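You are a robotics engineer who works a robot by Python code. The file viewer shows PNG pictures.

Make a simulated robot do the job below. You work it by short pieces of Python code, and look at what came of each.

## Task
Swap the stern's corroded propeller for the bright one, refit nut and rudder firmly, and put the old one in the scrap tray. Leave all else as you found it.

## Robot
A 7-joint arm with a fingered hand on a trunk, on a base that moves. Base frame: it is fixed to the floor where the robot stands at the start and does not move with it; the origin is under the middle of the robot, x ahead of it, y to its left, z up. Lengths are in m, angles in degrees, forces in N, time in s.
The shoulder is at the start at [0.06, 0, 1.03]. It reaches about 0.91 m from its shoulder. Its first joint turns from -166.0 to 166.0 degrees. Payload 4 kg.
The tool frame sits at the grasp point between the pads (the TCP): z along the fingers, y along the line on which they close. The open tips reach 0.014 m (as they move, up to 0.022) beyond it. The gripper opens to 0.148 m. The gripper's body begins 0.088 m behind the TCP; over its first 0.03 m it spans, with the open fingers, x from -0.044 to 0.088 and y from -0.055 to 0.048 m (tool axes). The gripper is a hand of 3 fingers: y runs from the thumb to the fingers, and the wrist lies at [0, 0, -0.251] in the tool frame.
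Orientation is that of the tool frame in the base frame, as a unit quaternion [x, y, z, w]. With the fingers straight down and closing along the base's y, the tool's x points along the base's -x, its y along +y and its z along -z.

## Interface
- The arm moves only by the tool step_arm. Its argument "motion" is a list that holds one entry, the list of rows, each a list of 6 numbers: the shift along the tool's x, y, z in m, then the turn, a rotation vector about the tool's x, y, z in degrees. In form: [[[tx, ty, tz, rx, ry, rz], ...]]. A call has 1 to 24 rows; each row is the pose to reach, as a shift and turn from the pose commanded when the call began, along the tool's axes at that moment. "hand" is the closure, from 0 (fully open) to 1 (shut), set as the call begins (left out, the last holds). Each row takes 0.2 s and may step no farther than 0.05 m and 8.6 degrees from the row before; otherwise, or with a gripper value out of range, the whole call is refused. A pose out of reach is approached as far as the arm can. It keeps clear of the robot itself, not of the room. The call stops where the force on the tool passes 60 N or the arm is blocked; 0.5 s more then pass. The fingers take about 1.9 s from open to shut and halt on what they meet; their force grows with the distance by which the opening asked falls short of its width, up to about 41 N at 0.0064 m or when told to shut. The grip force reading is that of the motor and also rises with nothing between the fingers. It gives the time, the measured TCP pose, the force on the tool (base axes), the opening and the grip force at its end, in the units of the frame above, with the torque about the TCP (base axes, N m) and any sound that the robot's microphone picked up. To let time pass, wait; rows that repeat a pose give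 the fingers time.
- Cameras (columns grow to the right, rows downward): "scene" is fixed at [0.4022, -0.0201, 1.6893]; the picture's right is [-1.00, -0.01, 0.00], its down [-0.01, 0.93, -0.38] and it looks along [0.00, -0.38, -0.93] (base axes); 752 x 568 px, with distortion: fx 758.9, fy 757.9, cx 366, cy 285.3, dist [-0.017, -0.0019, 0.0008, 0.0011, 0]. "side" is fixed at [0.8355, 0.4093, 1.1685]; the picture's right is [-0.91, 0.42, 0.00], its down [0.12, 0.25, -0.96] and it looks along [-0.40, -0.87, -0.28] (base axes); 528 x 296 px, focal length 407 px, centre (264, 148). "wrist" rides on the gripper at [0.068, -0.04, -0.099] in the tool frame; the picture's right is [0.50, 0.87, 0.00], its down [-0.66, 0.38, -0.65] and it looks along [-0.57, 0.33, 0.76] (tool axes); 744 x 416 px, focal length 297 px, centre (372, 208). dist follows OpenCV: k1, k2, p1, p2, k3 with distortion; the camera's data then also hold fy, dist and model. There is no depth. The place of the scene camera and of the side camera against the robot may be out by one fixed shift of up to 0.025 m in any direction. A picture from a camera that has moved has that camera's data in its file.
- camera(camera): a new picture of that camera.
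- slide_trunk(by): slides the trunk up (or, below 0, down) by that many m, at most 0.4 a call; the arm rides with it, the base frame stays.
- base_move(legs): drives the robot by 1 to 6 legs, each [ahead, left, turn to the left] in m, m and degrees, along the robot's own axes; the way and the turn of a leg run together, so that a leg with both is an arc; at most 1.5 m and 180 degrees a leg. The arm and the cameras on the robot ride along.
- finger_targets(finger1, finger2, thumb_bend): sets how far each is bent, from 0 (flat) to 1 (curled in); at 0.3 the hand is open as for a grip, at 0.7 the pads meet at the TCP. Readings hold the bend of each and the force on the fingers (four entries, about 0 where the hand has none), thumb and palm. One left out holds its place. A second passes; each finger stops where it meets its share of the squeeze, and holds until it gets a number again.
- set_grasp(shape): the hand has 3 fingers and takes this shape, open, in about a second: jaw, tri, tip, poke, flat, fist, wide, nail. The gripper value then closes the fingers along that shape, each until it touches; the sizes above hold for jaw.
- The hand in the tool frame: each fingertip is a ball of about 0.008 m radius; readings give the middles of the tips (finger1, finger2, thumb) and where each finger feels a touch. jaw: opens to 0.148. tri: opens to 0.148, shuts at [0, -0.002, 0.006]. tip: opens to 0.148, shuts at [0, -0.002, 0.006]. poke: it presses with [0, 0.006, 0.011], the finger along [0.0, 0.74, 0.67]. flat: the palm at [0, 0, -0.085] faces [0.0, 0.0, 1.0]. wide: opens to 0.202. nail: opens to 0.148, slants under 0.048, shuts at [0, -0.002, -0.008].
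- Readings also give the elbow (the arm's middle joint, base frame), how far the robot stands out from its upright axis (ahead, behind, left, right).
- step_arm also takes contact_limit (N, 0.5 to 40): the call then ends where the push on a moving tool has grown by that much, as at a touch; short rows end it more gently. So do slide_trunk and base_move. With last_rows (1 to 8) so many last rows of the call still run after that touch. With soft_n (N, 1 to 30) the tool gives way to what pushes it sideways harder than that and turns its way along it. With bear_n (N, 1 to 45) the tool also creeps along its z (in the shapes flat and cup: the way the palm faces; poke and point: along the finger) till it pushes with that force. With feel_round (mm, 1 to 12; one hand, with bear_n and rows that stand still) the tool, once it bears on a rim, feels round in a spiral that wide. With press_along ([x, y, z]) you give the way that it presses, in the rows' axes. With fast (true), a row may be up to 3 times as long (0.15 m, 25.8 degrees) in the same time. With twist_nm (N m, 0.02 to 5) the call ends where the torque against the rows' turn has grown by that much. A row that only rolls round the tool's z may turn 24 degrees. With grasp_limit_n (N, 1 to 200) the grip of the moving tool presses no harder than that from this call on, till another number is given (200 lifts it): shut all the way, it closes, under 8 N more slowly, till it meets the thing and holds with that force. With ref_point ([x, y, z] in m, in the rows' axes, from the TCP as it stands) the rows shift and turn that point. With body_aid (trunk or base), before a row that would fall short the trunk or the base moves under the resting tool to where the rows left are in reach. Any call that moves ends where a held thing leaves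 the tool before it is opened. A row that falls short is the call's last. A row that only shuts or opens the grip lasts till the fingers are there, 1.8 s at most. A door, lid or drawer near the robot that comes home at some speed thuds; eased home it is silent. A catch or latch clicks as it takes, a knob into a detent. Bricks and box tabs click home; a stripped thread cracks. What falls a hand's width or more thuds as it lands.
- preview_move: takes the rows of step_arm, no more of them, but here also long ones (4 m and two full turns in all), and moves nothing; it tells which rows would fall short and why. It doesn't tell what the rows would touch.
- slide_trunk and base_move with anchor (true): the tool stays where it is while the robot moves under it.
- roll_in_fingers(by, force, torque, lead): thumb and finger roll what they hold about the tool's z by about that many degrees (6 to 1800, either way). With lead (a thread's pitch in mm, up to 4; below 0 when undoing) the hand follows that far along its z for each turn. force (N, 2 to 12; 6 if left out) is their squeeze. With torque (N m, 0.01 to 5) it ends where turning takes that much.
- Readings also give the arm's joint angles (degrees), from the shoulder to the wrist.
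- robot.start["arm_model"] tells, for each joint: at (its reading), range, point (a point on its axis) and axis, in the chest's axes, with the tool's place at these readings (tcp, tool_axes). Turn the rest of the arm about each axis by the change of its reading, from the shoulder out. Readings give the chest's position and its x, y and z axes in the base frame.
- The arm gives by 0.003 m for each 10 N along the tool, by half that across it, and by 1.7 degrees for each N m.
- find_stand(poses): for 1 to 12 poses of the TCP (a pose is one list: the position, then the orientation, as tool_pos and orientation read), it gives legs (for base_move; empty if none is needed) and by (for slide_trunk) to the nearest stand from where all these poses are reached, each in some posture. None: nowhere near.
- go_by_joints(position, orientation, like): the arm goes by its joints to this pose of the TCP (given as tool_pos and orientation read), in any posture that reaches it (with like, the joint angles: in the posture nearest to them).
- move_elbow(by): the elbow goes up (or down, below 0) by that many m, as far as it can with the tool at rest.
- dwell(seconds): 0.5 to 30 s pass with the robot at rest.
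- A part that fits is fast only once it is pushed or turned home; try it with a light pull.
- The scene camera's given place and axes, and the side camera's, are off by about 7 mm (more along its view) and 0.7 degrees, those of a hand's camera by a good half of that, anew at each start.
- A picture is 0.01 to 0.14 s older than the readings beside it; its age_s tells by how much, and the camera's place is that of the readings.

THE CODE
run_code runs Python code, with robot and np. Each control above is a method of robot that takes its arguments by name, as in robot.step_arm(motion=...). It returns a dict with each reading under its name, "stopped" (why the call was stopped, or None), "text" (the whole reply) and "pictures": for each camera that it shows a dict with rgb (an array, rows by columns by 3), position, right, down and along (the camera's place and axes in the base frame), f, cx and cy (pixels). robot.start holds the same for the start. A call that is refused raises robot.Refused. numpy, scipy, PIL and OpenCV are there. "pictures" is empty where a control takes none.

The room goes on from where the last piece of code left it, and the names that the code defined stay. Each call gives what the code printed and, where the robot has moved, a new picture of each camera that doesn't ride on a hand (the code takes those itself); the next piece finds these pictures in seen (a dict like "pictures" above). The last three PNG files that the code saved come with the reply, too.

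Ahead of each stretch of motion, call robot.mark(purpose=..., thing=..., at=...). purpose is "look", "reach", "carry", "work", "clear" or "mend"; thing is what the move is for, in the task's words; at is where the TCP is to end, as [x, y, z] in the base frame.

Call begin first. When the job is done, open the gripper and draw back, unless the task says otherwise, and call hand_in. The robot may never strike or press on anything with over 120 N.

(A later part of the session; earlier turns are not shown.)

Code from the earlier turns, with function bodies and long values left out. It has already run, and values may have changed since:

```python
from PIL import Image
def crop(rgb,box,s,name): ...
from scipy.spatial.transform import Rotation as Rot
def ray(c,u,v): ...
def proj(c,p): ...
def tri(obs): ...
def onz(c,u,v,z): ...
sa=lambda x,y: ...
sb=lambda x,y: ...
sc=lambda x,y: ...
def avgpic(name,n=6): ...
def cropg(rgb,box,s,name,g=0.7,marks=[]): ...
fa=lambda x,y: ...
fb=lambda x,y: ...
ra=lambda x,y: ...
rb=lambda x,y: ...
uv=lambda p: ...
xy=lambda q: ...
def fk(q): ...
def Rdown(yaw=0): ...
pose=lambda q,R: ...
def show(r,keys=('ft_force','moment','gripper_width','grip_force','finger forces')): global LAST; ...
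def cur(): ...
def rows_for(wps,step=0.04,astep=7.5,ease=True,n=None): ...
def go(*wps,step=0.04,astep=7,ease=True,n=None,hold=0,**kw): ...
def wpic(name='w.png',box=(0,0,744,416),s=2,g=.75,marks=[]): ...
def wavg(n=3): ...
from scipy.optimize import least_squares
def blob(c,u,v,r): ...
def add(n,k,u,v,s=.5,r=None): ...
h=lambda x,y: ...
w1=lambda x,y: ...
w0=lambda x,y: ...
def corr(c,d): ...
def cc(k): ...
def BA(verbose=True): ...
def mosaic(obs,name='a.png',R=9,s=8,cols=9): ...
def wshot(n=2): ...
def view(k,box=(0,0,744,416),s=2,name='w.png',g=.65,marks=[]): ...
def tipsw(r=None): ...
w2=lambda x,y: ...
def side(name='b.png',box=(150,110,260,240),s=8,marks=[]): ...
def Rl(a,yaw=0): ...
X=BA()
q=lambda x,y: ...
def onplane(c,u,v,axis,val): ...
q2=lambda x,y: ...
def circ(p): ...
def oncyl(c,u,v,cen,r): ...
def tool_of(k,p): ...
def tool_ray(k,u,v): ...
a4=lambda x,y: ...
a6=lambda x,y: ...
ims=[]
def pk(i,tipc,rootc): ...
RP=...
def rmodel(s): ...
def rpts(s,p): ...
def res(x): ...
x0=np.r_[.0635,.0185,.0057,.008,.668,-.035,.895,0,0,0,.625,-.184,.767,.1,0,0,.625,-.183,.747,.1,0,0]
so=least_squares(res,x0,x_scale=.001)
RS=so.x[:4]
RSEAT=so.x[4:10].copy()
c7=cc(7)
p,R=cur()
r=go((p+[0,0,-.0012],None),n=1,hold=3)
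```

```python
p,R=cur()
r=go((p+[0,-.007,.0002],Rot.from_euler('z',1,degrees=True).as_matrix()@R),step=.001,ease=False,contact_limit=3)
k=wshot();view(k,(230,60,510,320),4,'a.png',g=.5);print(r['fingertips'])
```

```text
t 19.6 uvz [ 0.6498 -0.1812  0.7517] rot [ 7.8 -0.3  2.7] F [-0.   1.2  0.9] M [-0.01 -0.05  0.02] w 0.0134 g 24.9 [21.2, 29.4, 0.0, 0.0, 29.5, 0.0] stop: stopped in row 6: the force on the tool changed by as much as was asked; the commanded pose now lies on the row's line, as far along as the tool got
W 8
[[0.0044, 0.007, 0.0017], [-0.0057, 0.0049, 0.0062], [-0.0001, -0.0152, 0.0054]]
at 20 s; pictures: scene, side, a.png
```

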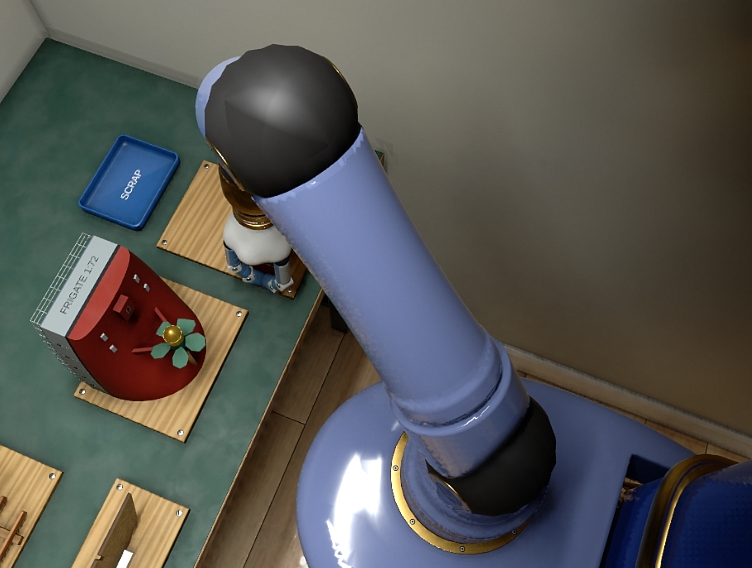

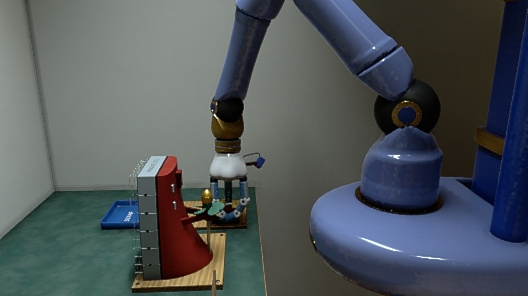

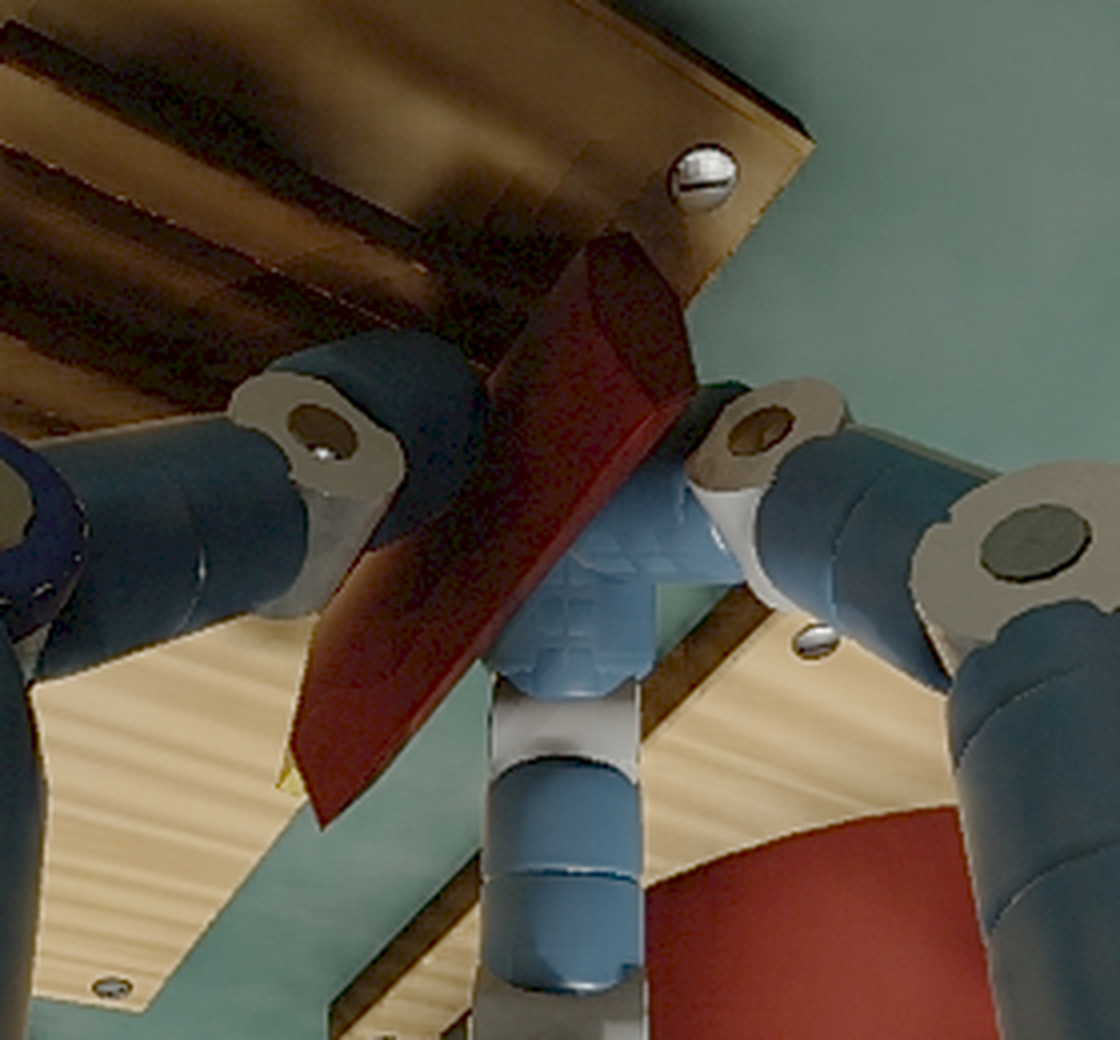

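```python
PARK=cur()
robot.mark(purpose='clear',thing='rudder',at=list(xy(PARK[0]+[0,0,.05])))
r=show(robot.step_arm(motion=[[[0]*6]*4],hand=1,grasp_limit_n=4));print(r['fingertips'],r['bend'],uv(r['mean force']))
k=wshot();view(k,(230,60,510,320),4,'a.png',g=.5);
```

```text
t 20.9 uvz [ 0.6498 -0.181   0.7522] rot [ 7.7 -0.2  2.7] F [0.1 0.7 2.6] M [-0.02 -0.01  0.02] w 0.0125 g 4.1 [6.4, 7.4, 0.0, 0.1, 6.5, 0.1] stop: None
[[0.0066, 0.0071, 0.0028], [-0.0061, 0.0055, 0.0053], [-0.0011, -0.0175, 0.0056]] [0.71, 0.7, 0.65] [0.1451 1.2576 2.67  ]
W 9
at 21 s; pictures: scene, side, a.png
```

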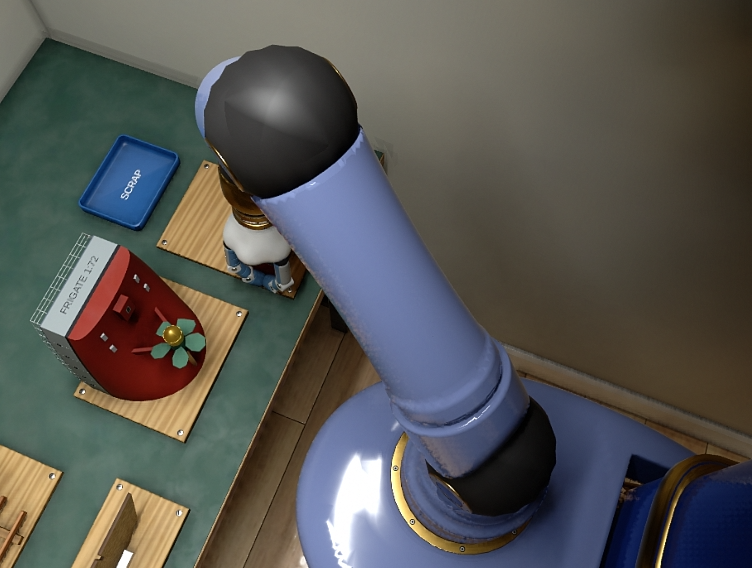

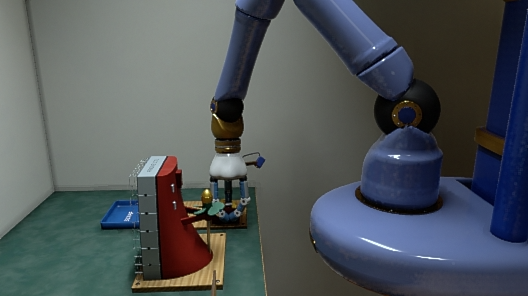

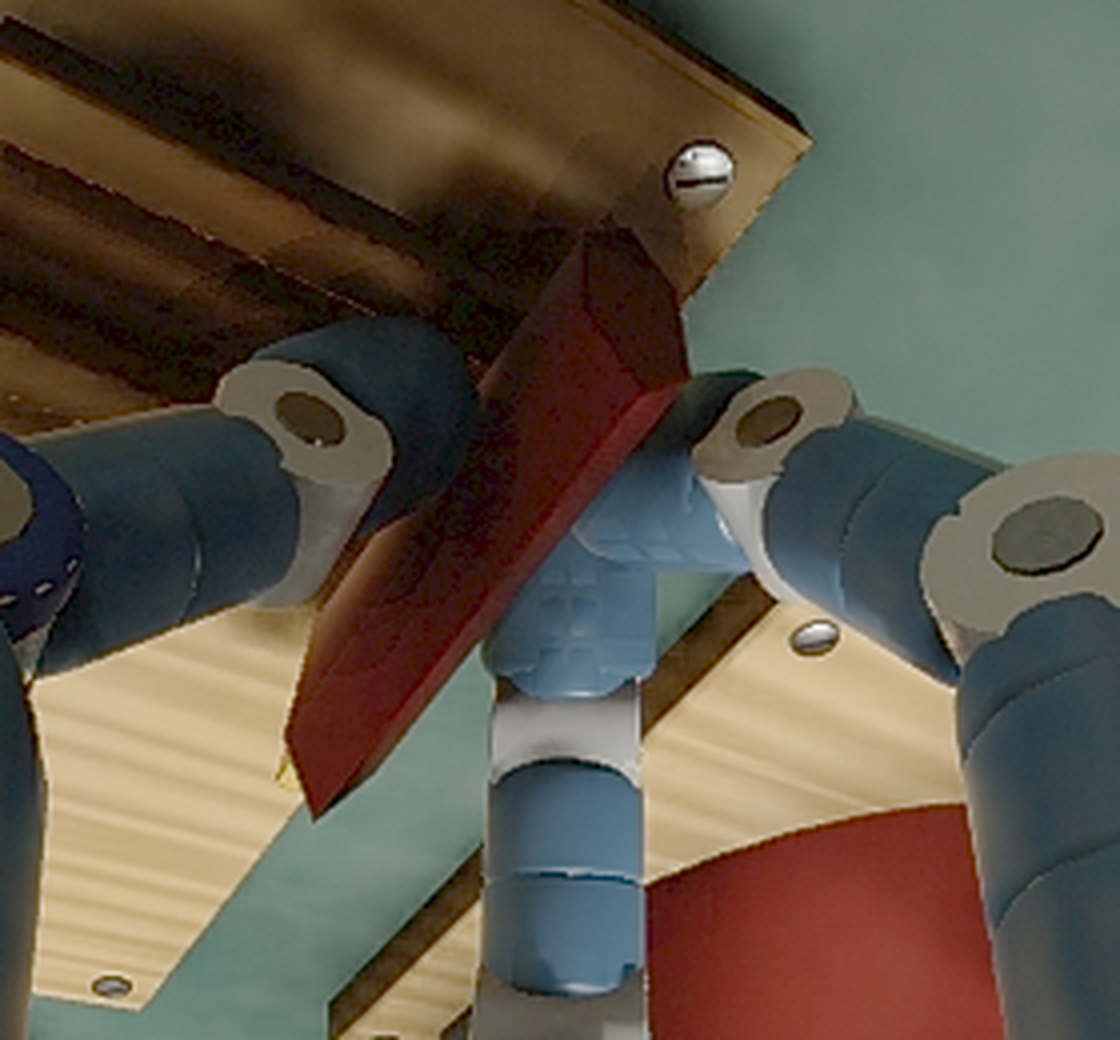

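```python
r=show(robot.finger_targets(finger1=0.62,finger2=0.62,thumb_bend=0.645));print(r['fingertips'],r['bend'])
k=wshot();view(k,(230,60,510,320),4,'a.png',g=.5);
```

```text
t 22.2 uvz [ 0.6497 -0.1813  0.7512] rot [ 7.8 -0.3  2.7] F [-1.2 -0.2 -0.7] M [-0.01  0.01  0.  ] w 0.0163 g 0.1 [0.0, 0.0, 0.0, 0.0, 0.1, 0.0] stop: None
[[0.0113, 0.0097, 0.0023], [-0.0114, 0.0083, 0.0063], [0.0002, -0.0191, 0.0057]] [0.68, 0.67, 0.64]
W 10
at 22 s; pictures: scene, side, a.png
```

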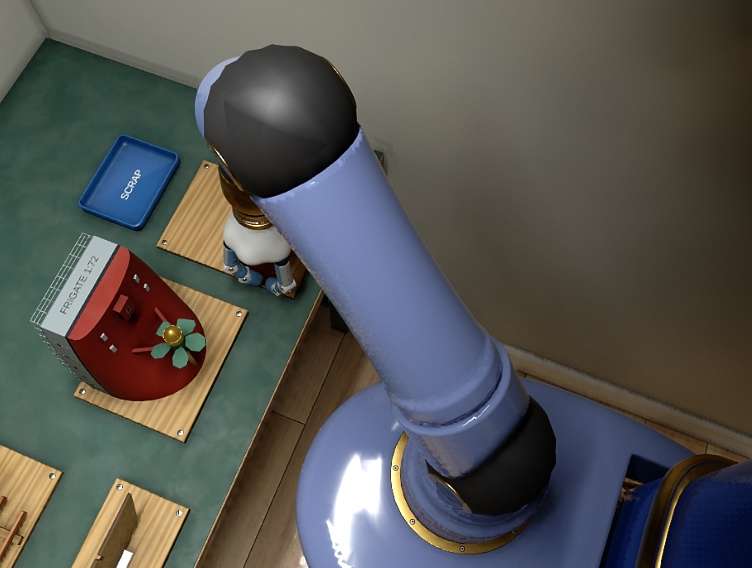

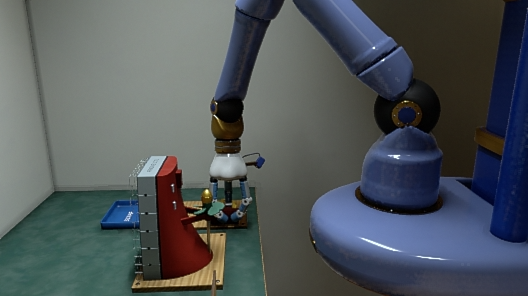

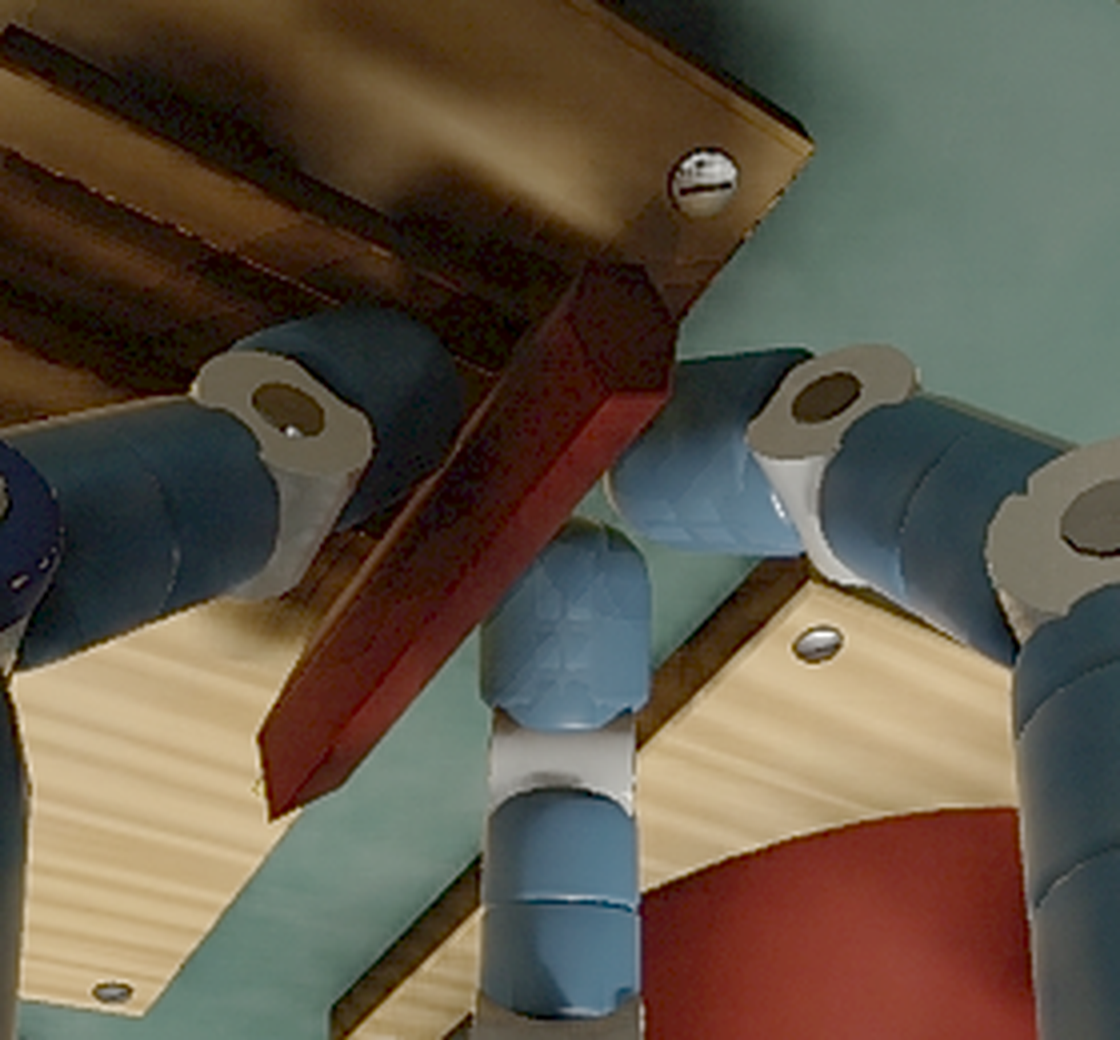

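```python
def rview(ks,b1=(362,105,412,170),b2=(285,225,335,275)):
    ims=[np.vstack([view(kk,b1,9,None,g=.42),view(kk,b2,9,None,g=.42)]) for kk in ks]
    Image.fromarray(np.hstack(ims)).save('a.png')
k=wshot(5);rview([9,10,k]);side(box=(190,180,260,240),s=12);
```

```text
W 11
at 22 s; pictures: a.png, b.png
```

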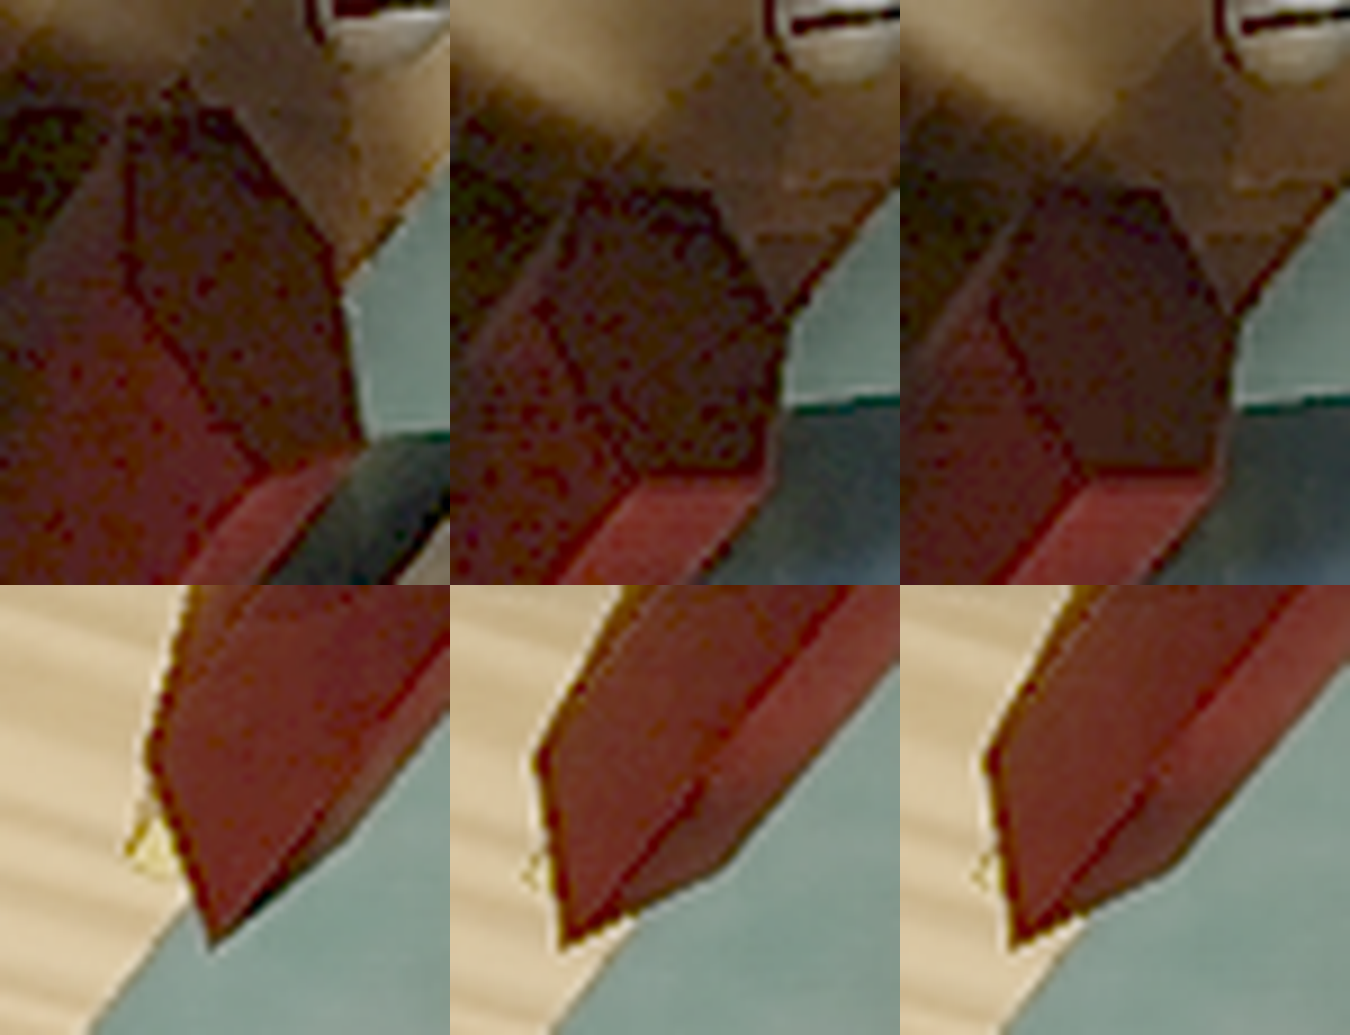

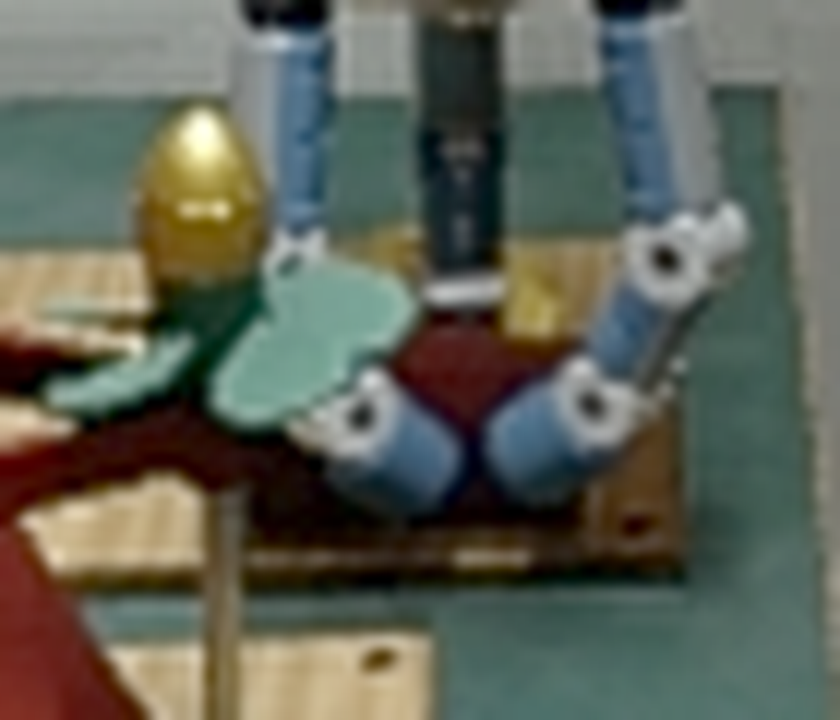

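```python
def pk2(i,tipc,rootc,b1=(362,105),b2=(285,225)):
    return [(b1[0]+(x-450*i)/9-.5,b1[1]+y/9-.5) for x,y in tipc]+[(b2[0]+(x-450*i)/9-.5,b2[1]+(y-585)/9-.5) for x,y in rootc]
def rfit(kk,obs,x0,prior=None):
    c=cc(kk)
    def res(p):
        o=[(proj(c,xy(q))-o)/.4 for q,o in zip(rpts(RS,p),obs) if o is not None]
        if prior: o.append(prior(p))
        return np.concatenate(o)
    so=least_squares(res,x0,x_scale=.001);p=so.x;Rm=Rot.from_rotvec(p[3:]).as_matrix()
    print(kk,p[:3],np.degrees(p[3:]).round(1),'bottom tip',p[:3]+Rm@[0,0,-RS[1]],'bottom root',p[:3]+Rm@[RS[0],0,-RS[1]],'res',np.abs(so.fun).max().round(1))
    return p
def onboard(p,z=.7285):
    Rm=Rot.from_rotvec(p[3:]).as_matrix();return np.array([(p[:3]+Rm@[0,0,-RS[1]])[2]-z,(p[:3]+Rm@[RS[0],0,-RS[1]])[2]-z])/.0007
o9=pk2(0,[(234,108),(127,117),(128,287),(268,472),(366,445),(335,255)],[(212,948),(148,762)])
o11=pk2(2,[(1160,188),(1035,195),(990,305),(1083,476),(1219,478),(1236,325)],[(1013,948),(988,762)])
for kk,o in ((9,o9),(11,o11)):
    rfit(kk,o,np.r_[.625,-.183,.747,.1,0,0]);p=rfit(kk,o,np.r_[.625,-.183,.747,.1,0,0],onboard)
print(tipsw())
```

```text
9 [ 0.6243 -0.1866  0.7477] [10.2 -2.4 -0.3] bottom tip [ 0.6251 -0.1832  0.7293] bottom root [ 0.6885 -0.1838  0.732 ] res 2.7
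9 [ 0.6246 -0.1864  0.7473] [10.1 -2.4 -0.4] bottom tip [ 0.6254 -0.1831  0.7289] bottom root [ 0.6887 -0.1837  0.7315] res 4.3
11 [ 0.6268 -0.1861  0.7466] [19.2 -3.5 -1.9] bottom tip [ 0.628  -0.1799  0.7289] bottom root [ 0.6913 -0.1826  0.7324] res 4.0
11 [ 0.627  -0.1859  0.7462] [19.1 -3.5 -2. ] bottom tip [ 0.6282 -0.1798  0.7285] bottom root [ 0.6915 -0.1826  0.7319] res 4.9
[array([ 0.638 , -0.1719,  0.7501]), array([ 0.6607, -0.1717,  0.7462]), array([ 0.6505, -0.1995,  0.743 ])]
at 22 s; pictures: none, as the robot has not moved
```

```python
r=show(robot.dwell(seconds=0.5));print(r['text'])
k=wshot(3);rview([11,k])
```

```text
t 22.7 uvz [ 0.6497 -0.1813  0.7512] rot [ 7.8 -0.3  2.7] F [0.  0.4 0.2] M [-0.02 -0.01 -0.01] w 0.0188 g 0.3 [0.0, 0.0, 0.1, 0.1, 0.1, 0.0] stop: None
time_s: 22.7
tool_pos: [0.5402, -0.404, 0.7512]
orientation: [0.16, 0.985, 0.066, 0.015]
ft_force: [0.2, 0.4, 0.2]
mean force: [-0.23, 0.14, -0.27]
moment: [-0.02, 0.0, -0.01]
gripper_width: 0.0188
grip_force: 0.3
shape: fingers
bend: [0.66, 0.66, 0.64]
finger forces: [0.0, 0.0, 0.1, 0.1, 0.1, 0.0]
fingertips: [[0.0137, 0.0113, 0.0029], [-0.0119, 0.0096, 0.0057], [0.0002, -0.0191, 0.0057]]
joint angles: [20.3, 35.9, -12.7, 121.7, 28.8, 30.3, -150.1]
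elbow: [0.4589, -0.2843, 1.2814]
trunk travel left (down, up): [-0.464, 0.126]
robot x, y, heading: [0.2387, -0.1037, -21.7]
stands out: [0.444, 0.325, 0.318, 0.306]
chest position: [0.2401, -0.1051, 1.0286]
chest axes: [[0.9282, -0.3721, -0.0001], [0.3721, 0.9282, 0.0], [0.0001, 0.0, 1.0]]
W 12
at 23 s; pictures: scene, side, a.png
```

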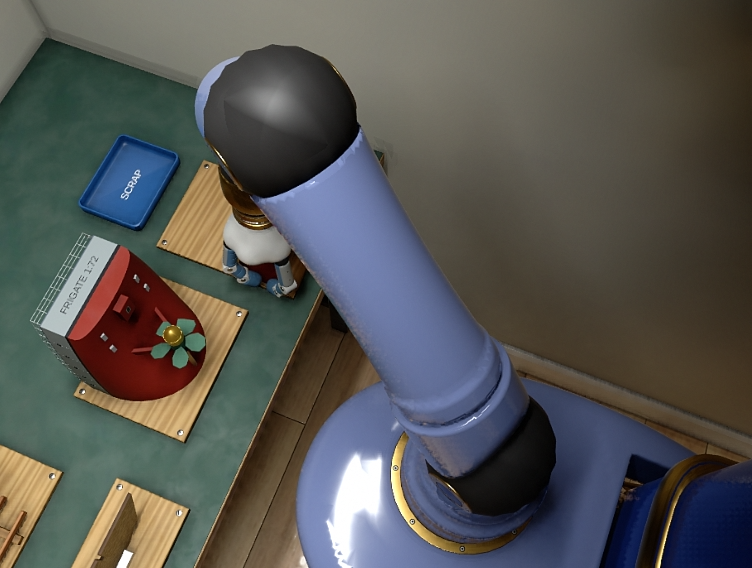

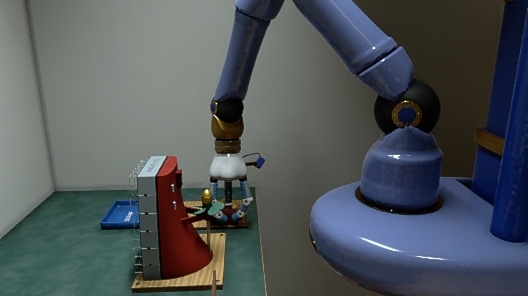

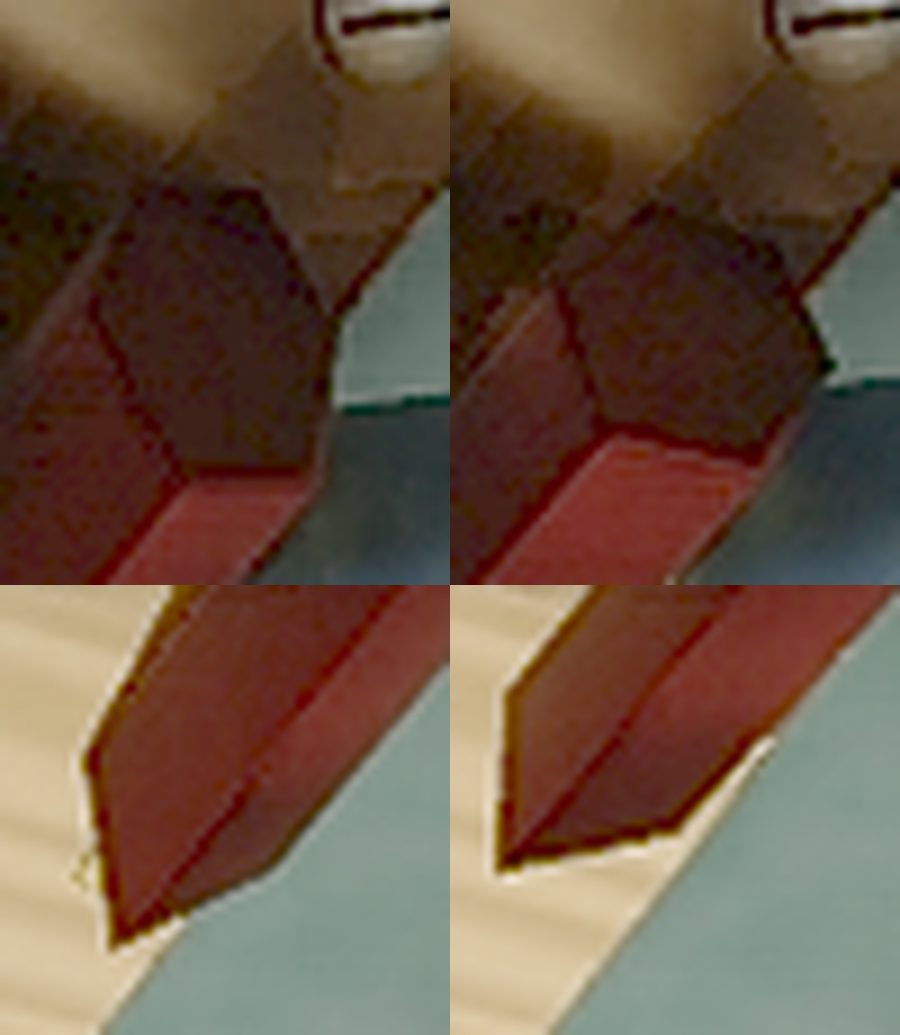

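```python
o12=pk2(1,[(772,243),(655,205),(556,280),(603,428),(762,467),(833,365)],[(500,872),(507,695)])
p12=rfit(12,o12,np.r_[.625,-.183,.747,.4,0,0]);rfit(12,o12,np.r_[.625,-.183,.747,.4,0,0],onboard);print(tipsw())
view(12,(230,60,510,320),4,'a.png',g=.5,marks=list(rpts(RS,p12)));side(box=(190,180,260,240),s=12)
cropg(seen['scene']['rgb'],(210,230,320,310),10,'c.png',.6);
```

```text
12 [ 0.627  -0.1841  0.7453] [28.8 -3.6 -4.4] bottom tip [ 0.6285 -0.1751  0.7289] bottom root [ 0.6916 -0.1807  0.7316] res 1.4
12 [ 0.6272 -0.1839  0.7449] [28.6 -3.6 -4.4] bottom tip [ 0.6287 -0.175   0.7286] bottom root [ 0.6918 -0.1807  0.7312] res 3.8
[array([ 0.6355, -0.1704,  0.7497]), array([ 0.6612, -0.1705,  0.7469]), array([ 0.6505, -0.1995,  0.743 ])]
at 23 s; pictures: a.png, b.png, c.png
```

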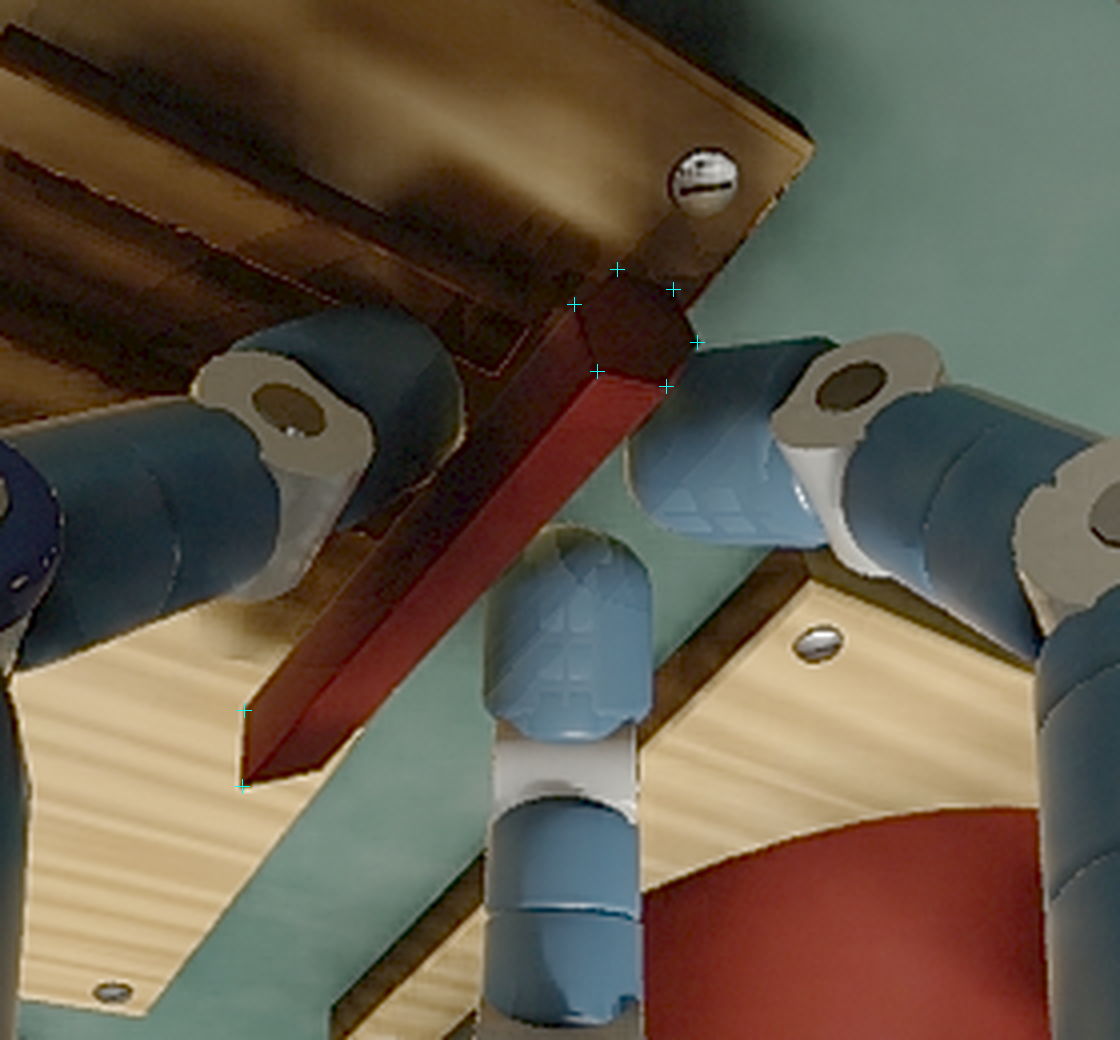

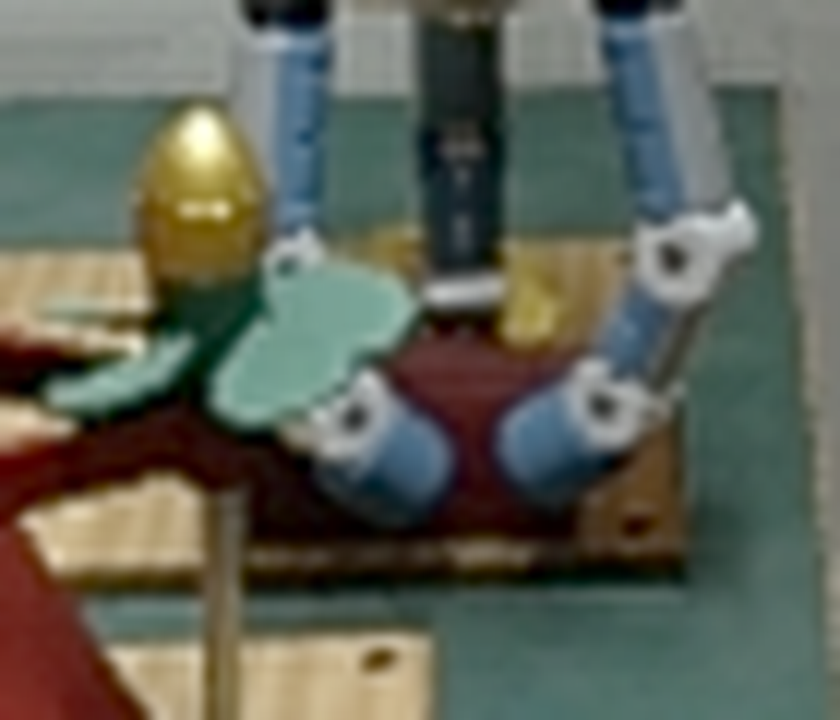

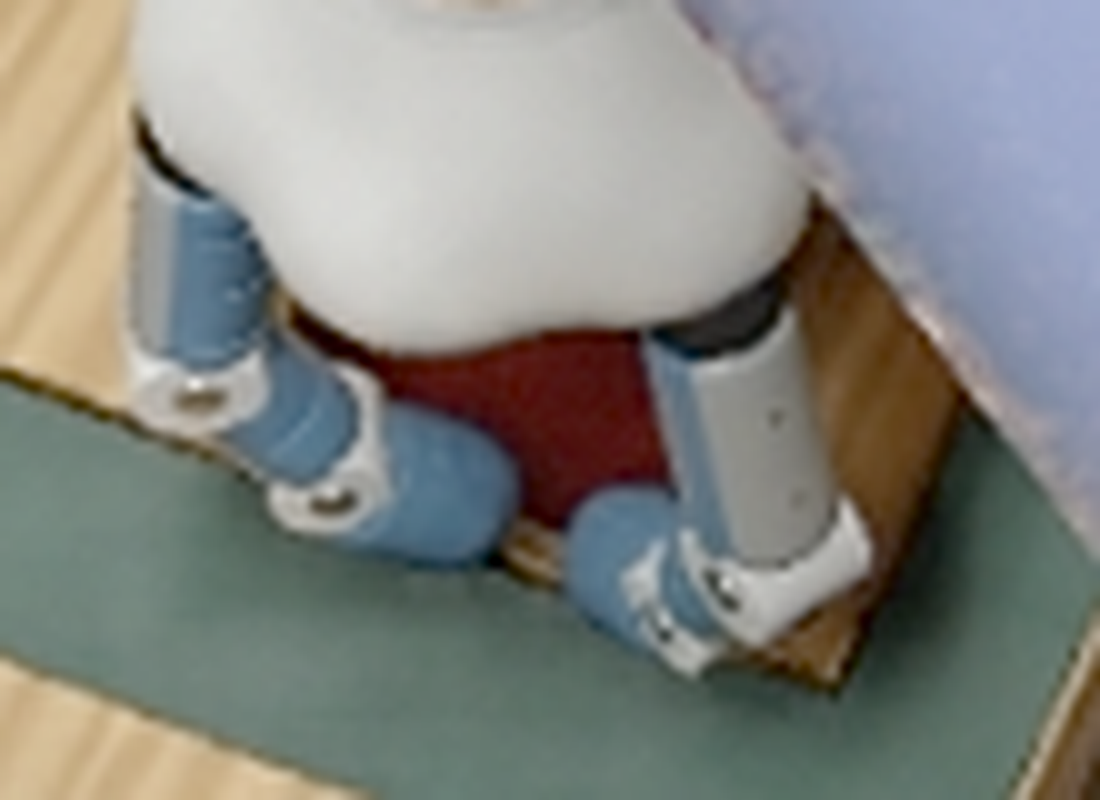

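```python
p4=rfit(4,RP[4],RSEAT);p6=rfit(6,RP[6],np.r_[.625,-.183,.767,.1,0,0]);p7=rfit(7,RP[7],np.r_[.625,-.183,.747,.1,0,0])
# refit the shape with all views, seated view held level
ALL={4:RP[4],6:RP[6],7:RP[7],9:o9,11:o11,12:o12}
def rmodel2(s):
    L,c,t,f1,f2,cr=s
    return np.array([[0,0,-c],[0,-t,f1],[0,-t,f2],[0,0,c],[0,t,f2],[0,t,f1],[L,0,c+cr],[L,-t,f2+cr*.5]])
def res(x):
    s=x[:6];out=[[(s[0]-.0635)/.0005],x[9:12]/.003]
    for i,kk in enumerate(ALL):
        c=cc(kk);p=x[6+6*i:12+6*i];Q=rmodel2(s)@Rot.from_rotvec(p[3:]).as_matrix().T+p[:3];out+=[(proj(c,xy(q))-o)/.4 for q,o in zip(Q,ALL[kk])]
    return np.concatenate(out)
x0=np.r_[.0635,.0185,.0057,-.009,.009,0,p4,p6,p7,p7,p12,p12]
so=least_squares(res,x0,x_scale=.001);print(so.x[:6],np.abs(so.fun).max(),np.std(so.fun))
for i,kk in enumerate(ALL):
    p=so.x[6+6*i:12+6*i];Rm=Rot.from_rotvec(p[3:]).as_matrix();print(kk,p[:3],np.degrees(p[3:]).round(1),p[:3]+Rm@[0,0,-so.x[1]])
```

```text
4 [ 0.6675 -0.0355  0.8992] [-0.4 -0.3  0.4] bottom tip [ 0.6676 -0.0356  0.8805] bottom root [ 0.731  -0.0352  0.8808] res 1.8
6 [ 0.6237 -0.1843  0.7697] [ 7.1  1.4 -1. ] bottom tip [ 0.6232 -0.1819  0.7512] bottom root [ 0.6866 -0.1829  0.7496] res 3.0
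7 [ 0.6252 -0.1824  0.7489] [ 8.2 -1.8 -1.1] bottom tip [ 0.6258 -0.1797  0.7303] bottom root [ 0.6892 -0.181   0.7322] res 1.9
[ 0.0635  0.019   0.0058 -0.0089  0.0098  0.0017] 3.865398036602734 0.9614280076921375
4 [ 0.6683 -0.0348  0.8969] [-0.2 -0.1  0.1] [ 0.6683 -0.0349  0.878 ]
6 [ 0.6245 -0.1834  0.7674] [ 7.   1.6 -1.3] [ 0.624  -0.181   0.7486]
7 [ 0.626  -0.1814  0.7466] [ 8.  -1.6 -1.4] [ 0.6266 -0.1787  0.7278]
9 [ 0.6252 -0.1856  0.7455] [10.1 -2.3 -0.6] [ 0.6259 -0.1822  0.7269]
11 [ 0.6277 -0.185   0.7444] [19.2 -3.4 -2. ] [ 0.6289 -0.1788  0.7265]
12 [ 0.6279 -0.183   0.7431] [28.8 -3.6 -4.3] [ 0.6293 -0.1739  0.7265]
at 23 s; pictures: none, as the robot has not moved
```

```python
robot.mark(purpose='mend',thing='rudder',at=list(xy(cur()[0])))
r=show(robot.step_arm(motion=[[[0]*6]*5],hand=1,grasp_limit_n=9));print(r['fingertips'],r['bend'],r.get('touch'),uv(r['mean force']))
k=wshot(4);rview([12,k]);view(k,(230,60,510,320),4,'b.png',g=.5);
```

```text
t 24.2 uvz [ 0.6496 -0.1808  0.7517] rot [ 7.7 -0.2  2.7] F [-0.5  2.1  1.1] M [0.03 0.01 0.03] w 0.0128 g 6.4 [3.3, 0.1, 0.0, 0.0, 1.4, 0.0] stop: None
[[0.008, 0.0067, 0.0067], [-0.0118, 0.0076, 0.0068], [-0.0002, -0.02, 0.0063]] [0.68, 0.67, 0.64] [[0.0079, -0.0001, 0.0102], None, [0.0001, -0.0129, 0.0054]] [-0.1053  0.4097  0.92  ]
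W 13
at 24 s; pictures: scene, side, a.png, b.png
```

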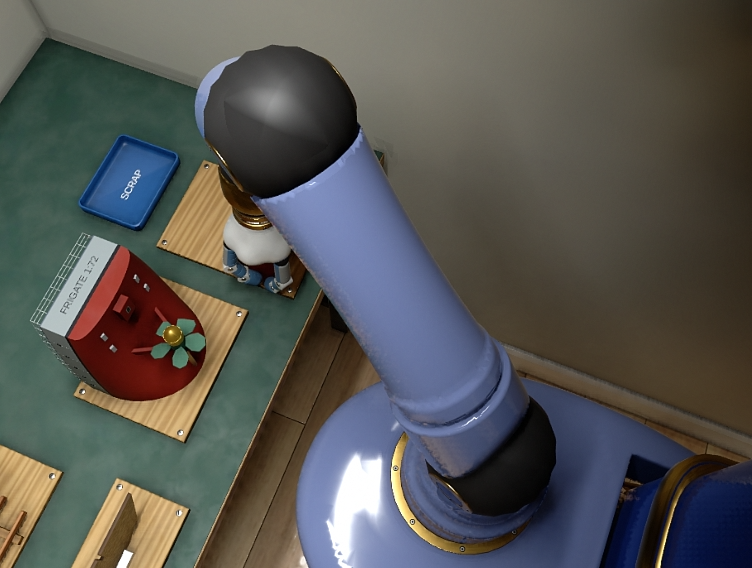

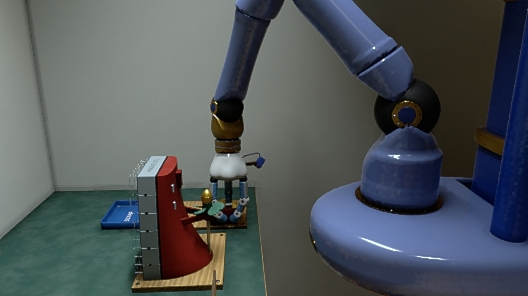

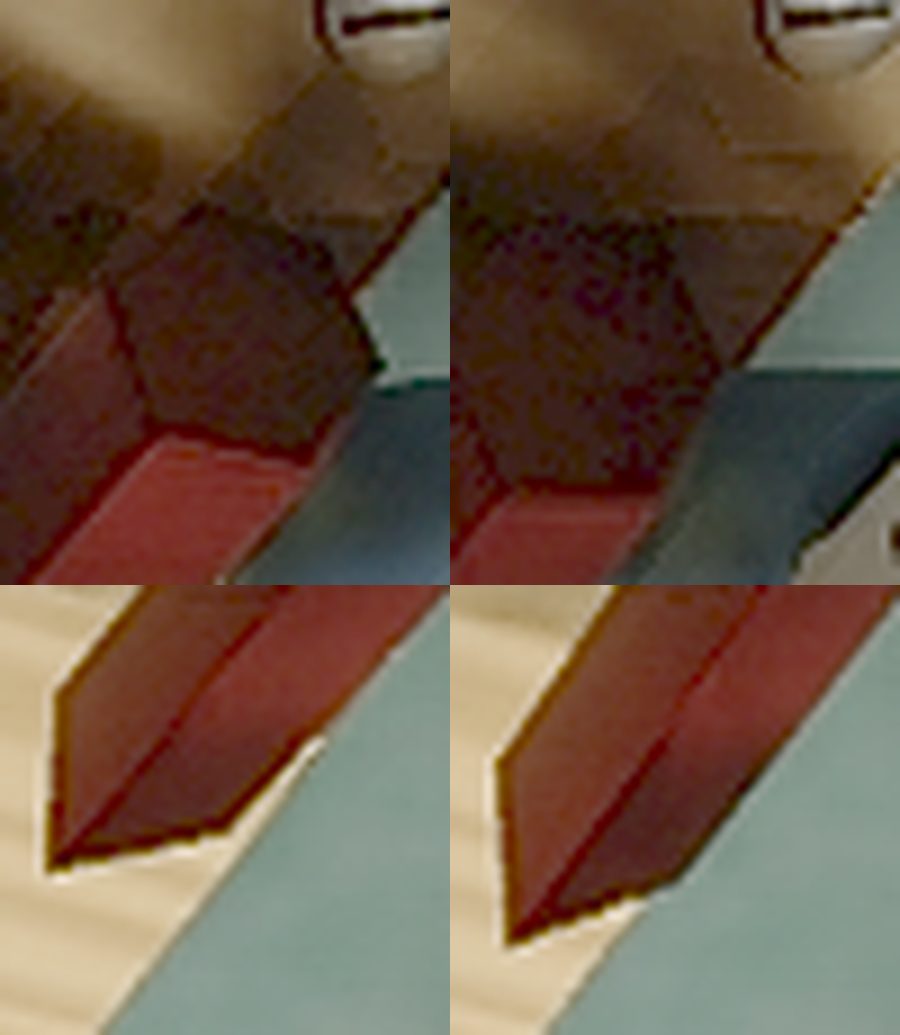

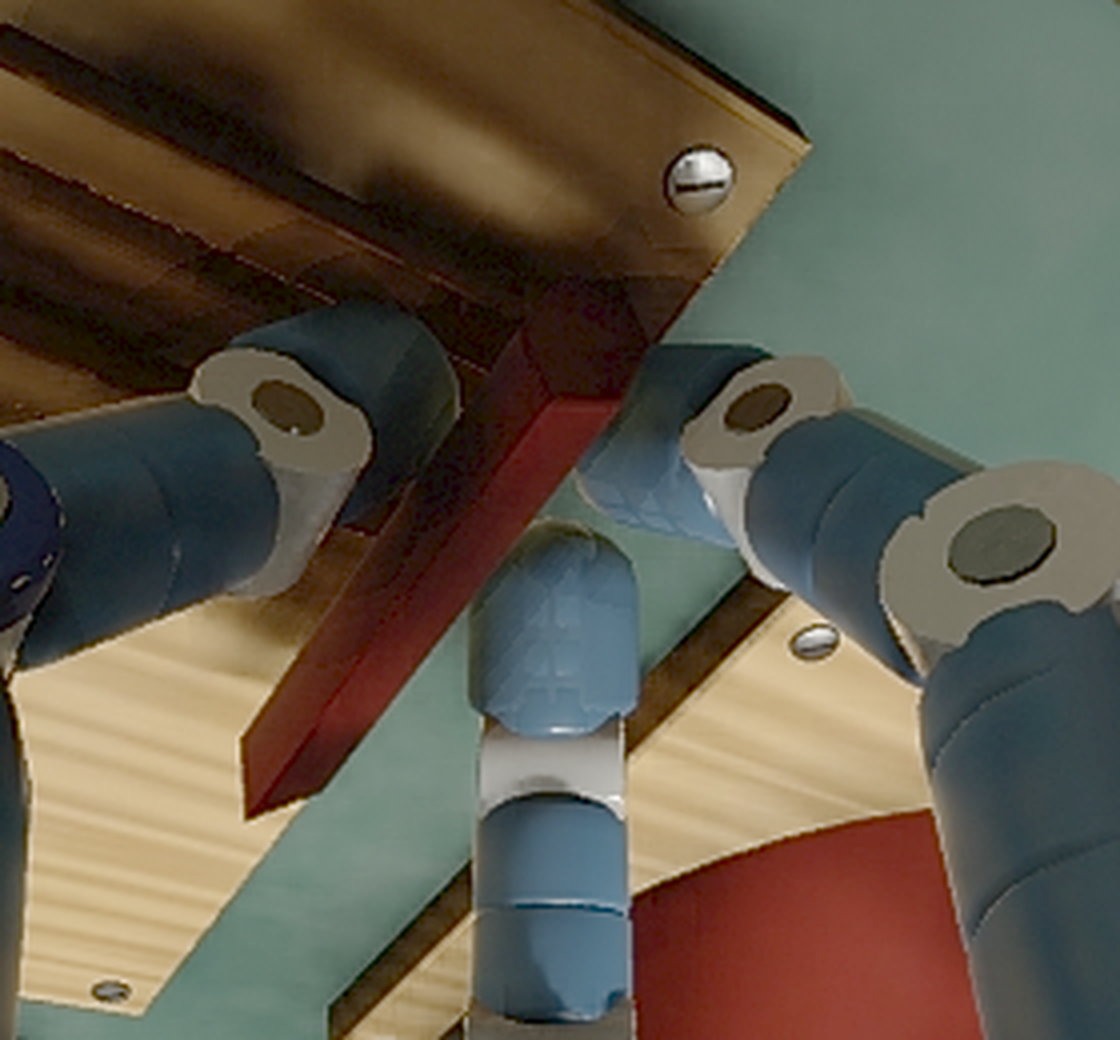

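```python
p,R=cur()
r=go((p+[0,.002,0],None),n=2,hold=3,hand=1,grasp_limit_n=14);print(r['fingertips'],r['bend'],r.get('touch'),uv(r['mean force']))
k=wshot(4);rview([13,k],b1=(350,105,400,170));view(k,(230,60,510,320),4,'b.png',g=.5);
```

```text
t 25.3 uvz [ 0.6496 -0.1798  0.7508] rot [ 7.8 -0.3  2.7] F [ 0.4 -0.1 -0.1] M [0.02 0.01 0.04] w 0.0132 g 13.8 [12.9, 0.0, 0.1, 0.0, 13.4, 0.0] stop: None
[[0.0043, 0.0057, 0.0046], [-0.0065, 0.0047, 0.0037], [-0.0002, -0.017, 0.0048]] [0.71, 0.7, 0.64] [[0.0023, 0.0028, 0.0052], None, [0.0006, -0.0127, 0.0036]] [0.1044 0.3945 0.03  ]
W 14
at 25 s; pictures: scene, side, a.png, b.png
```

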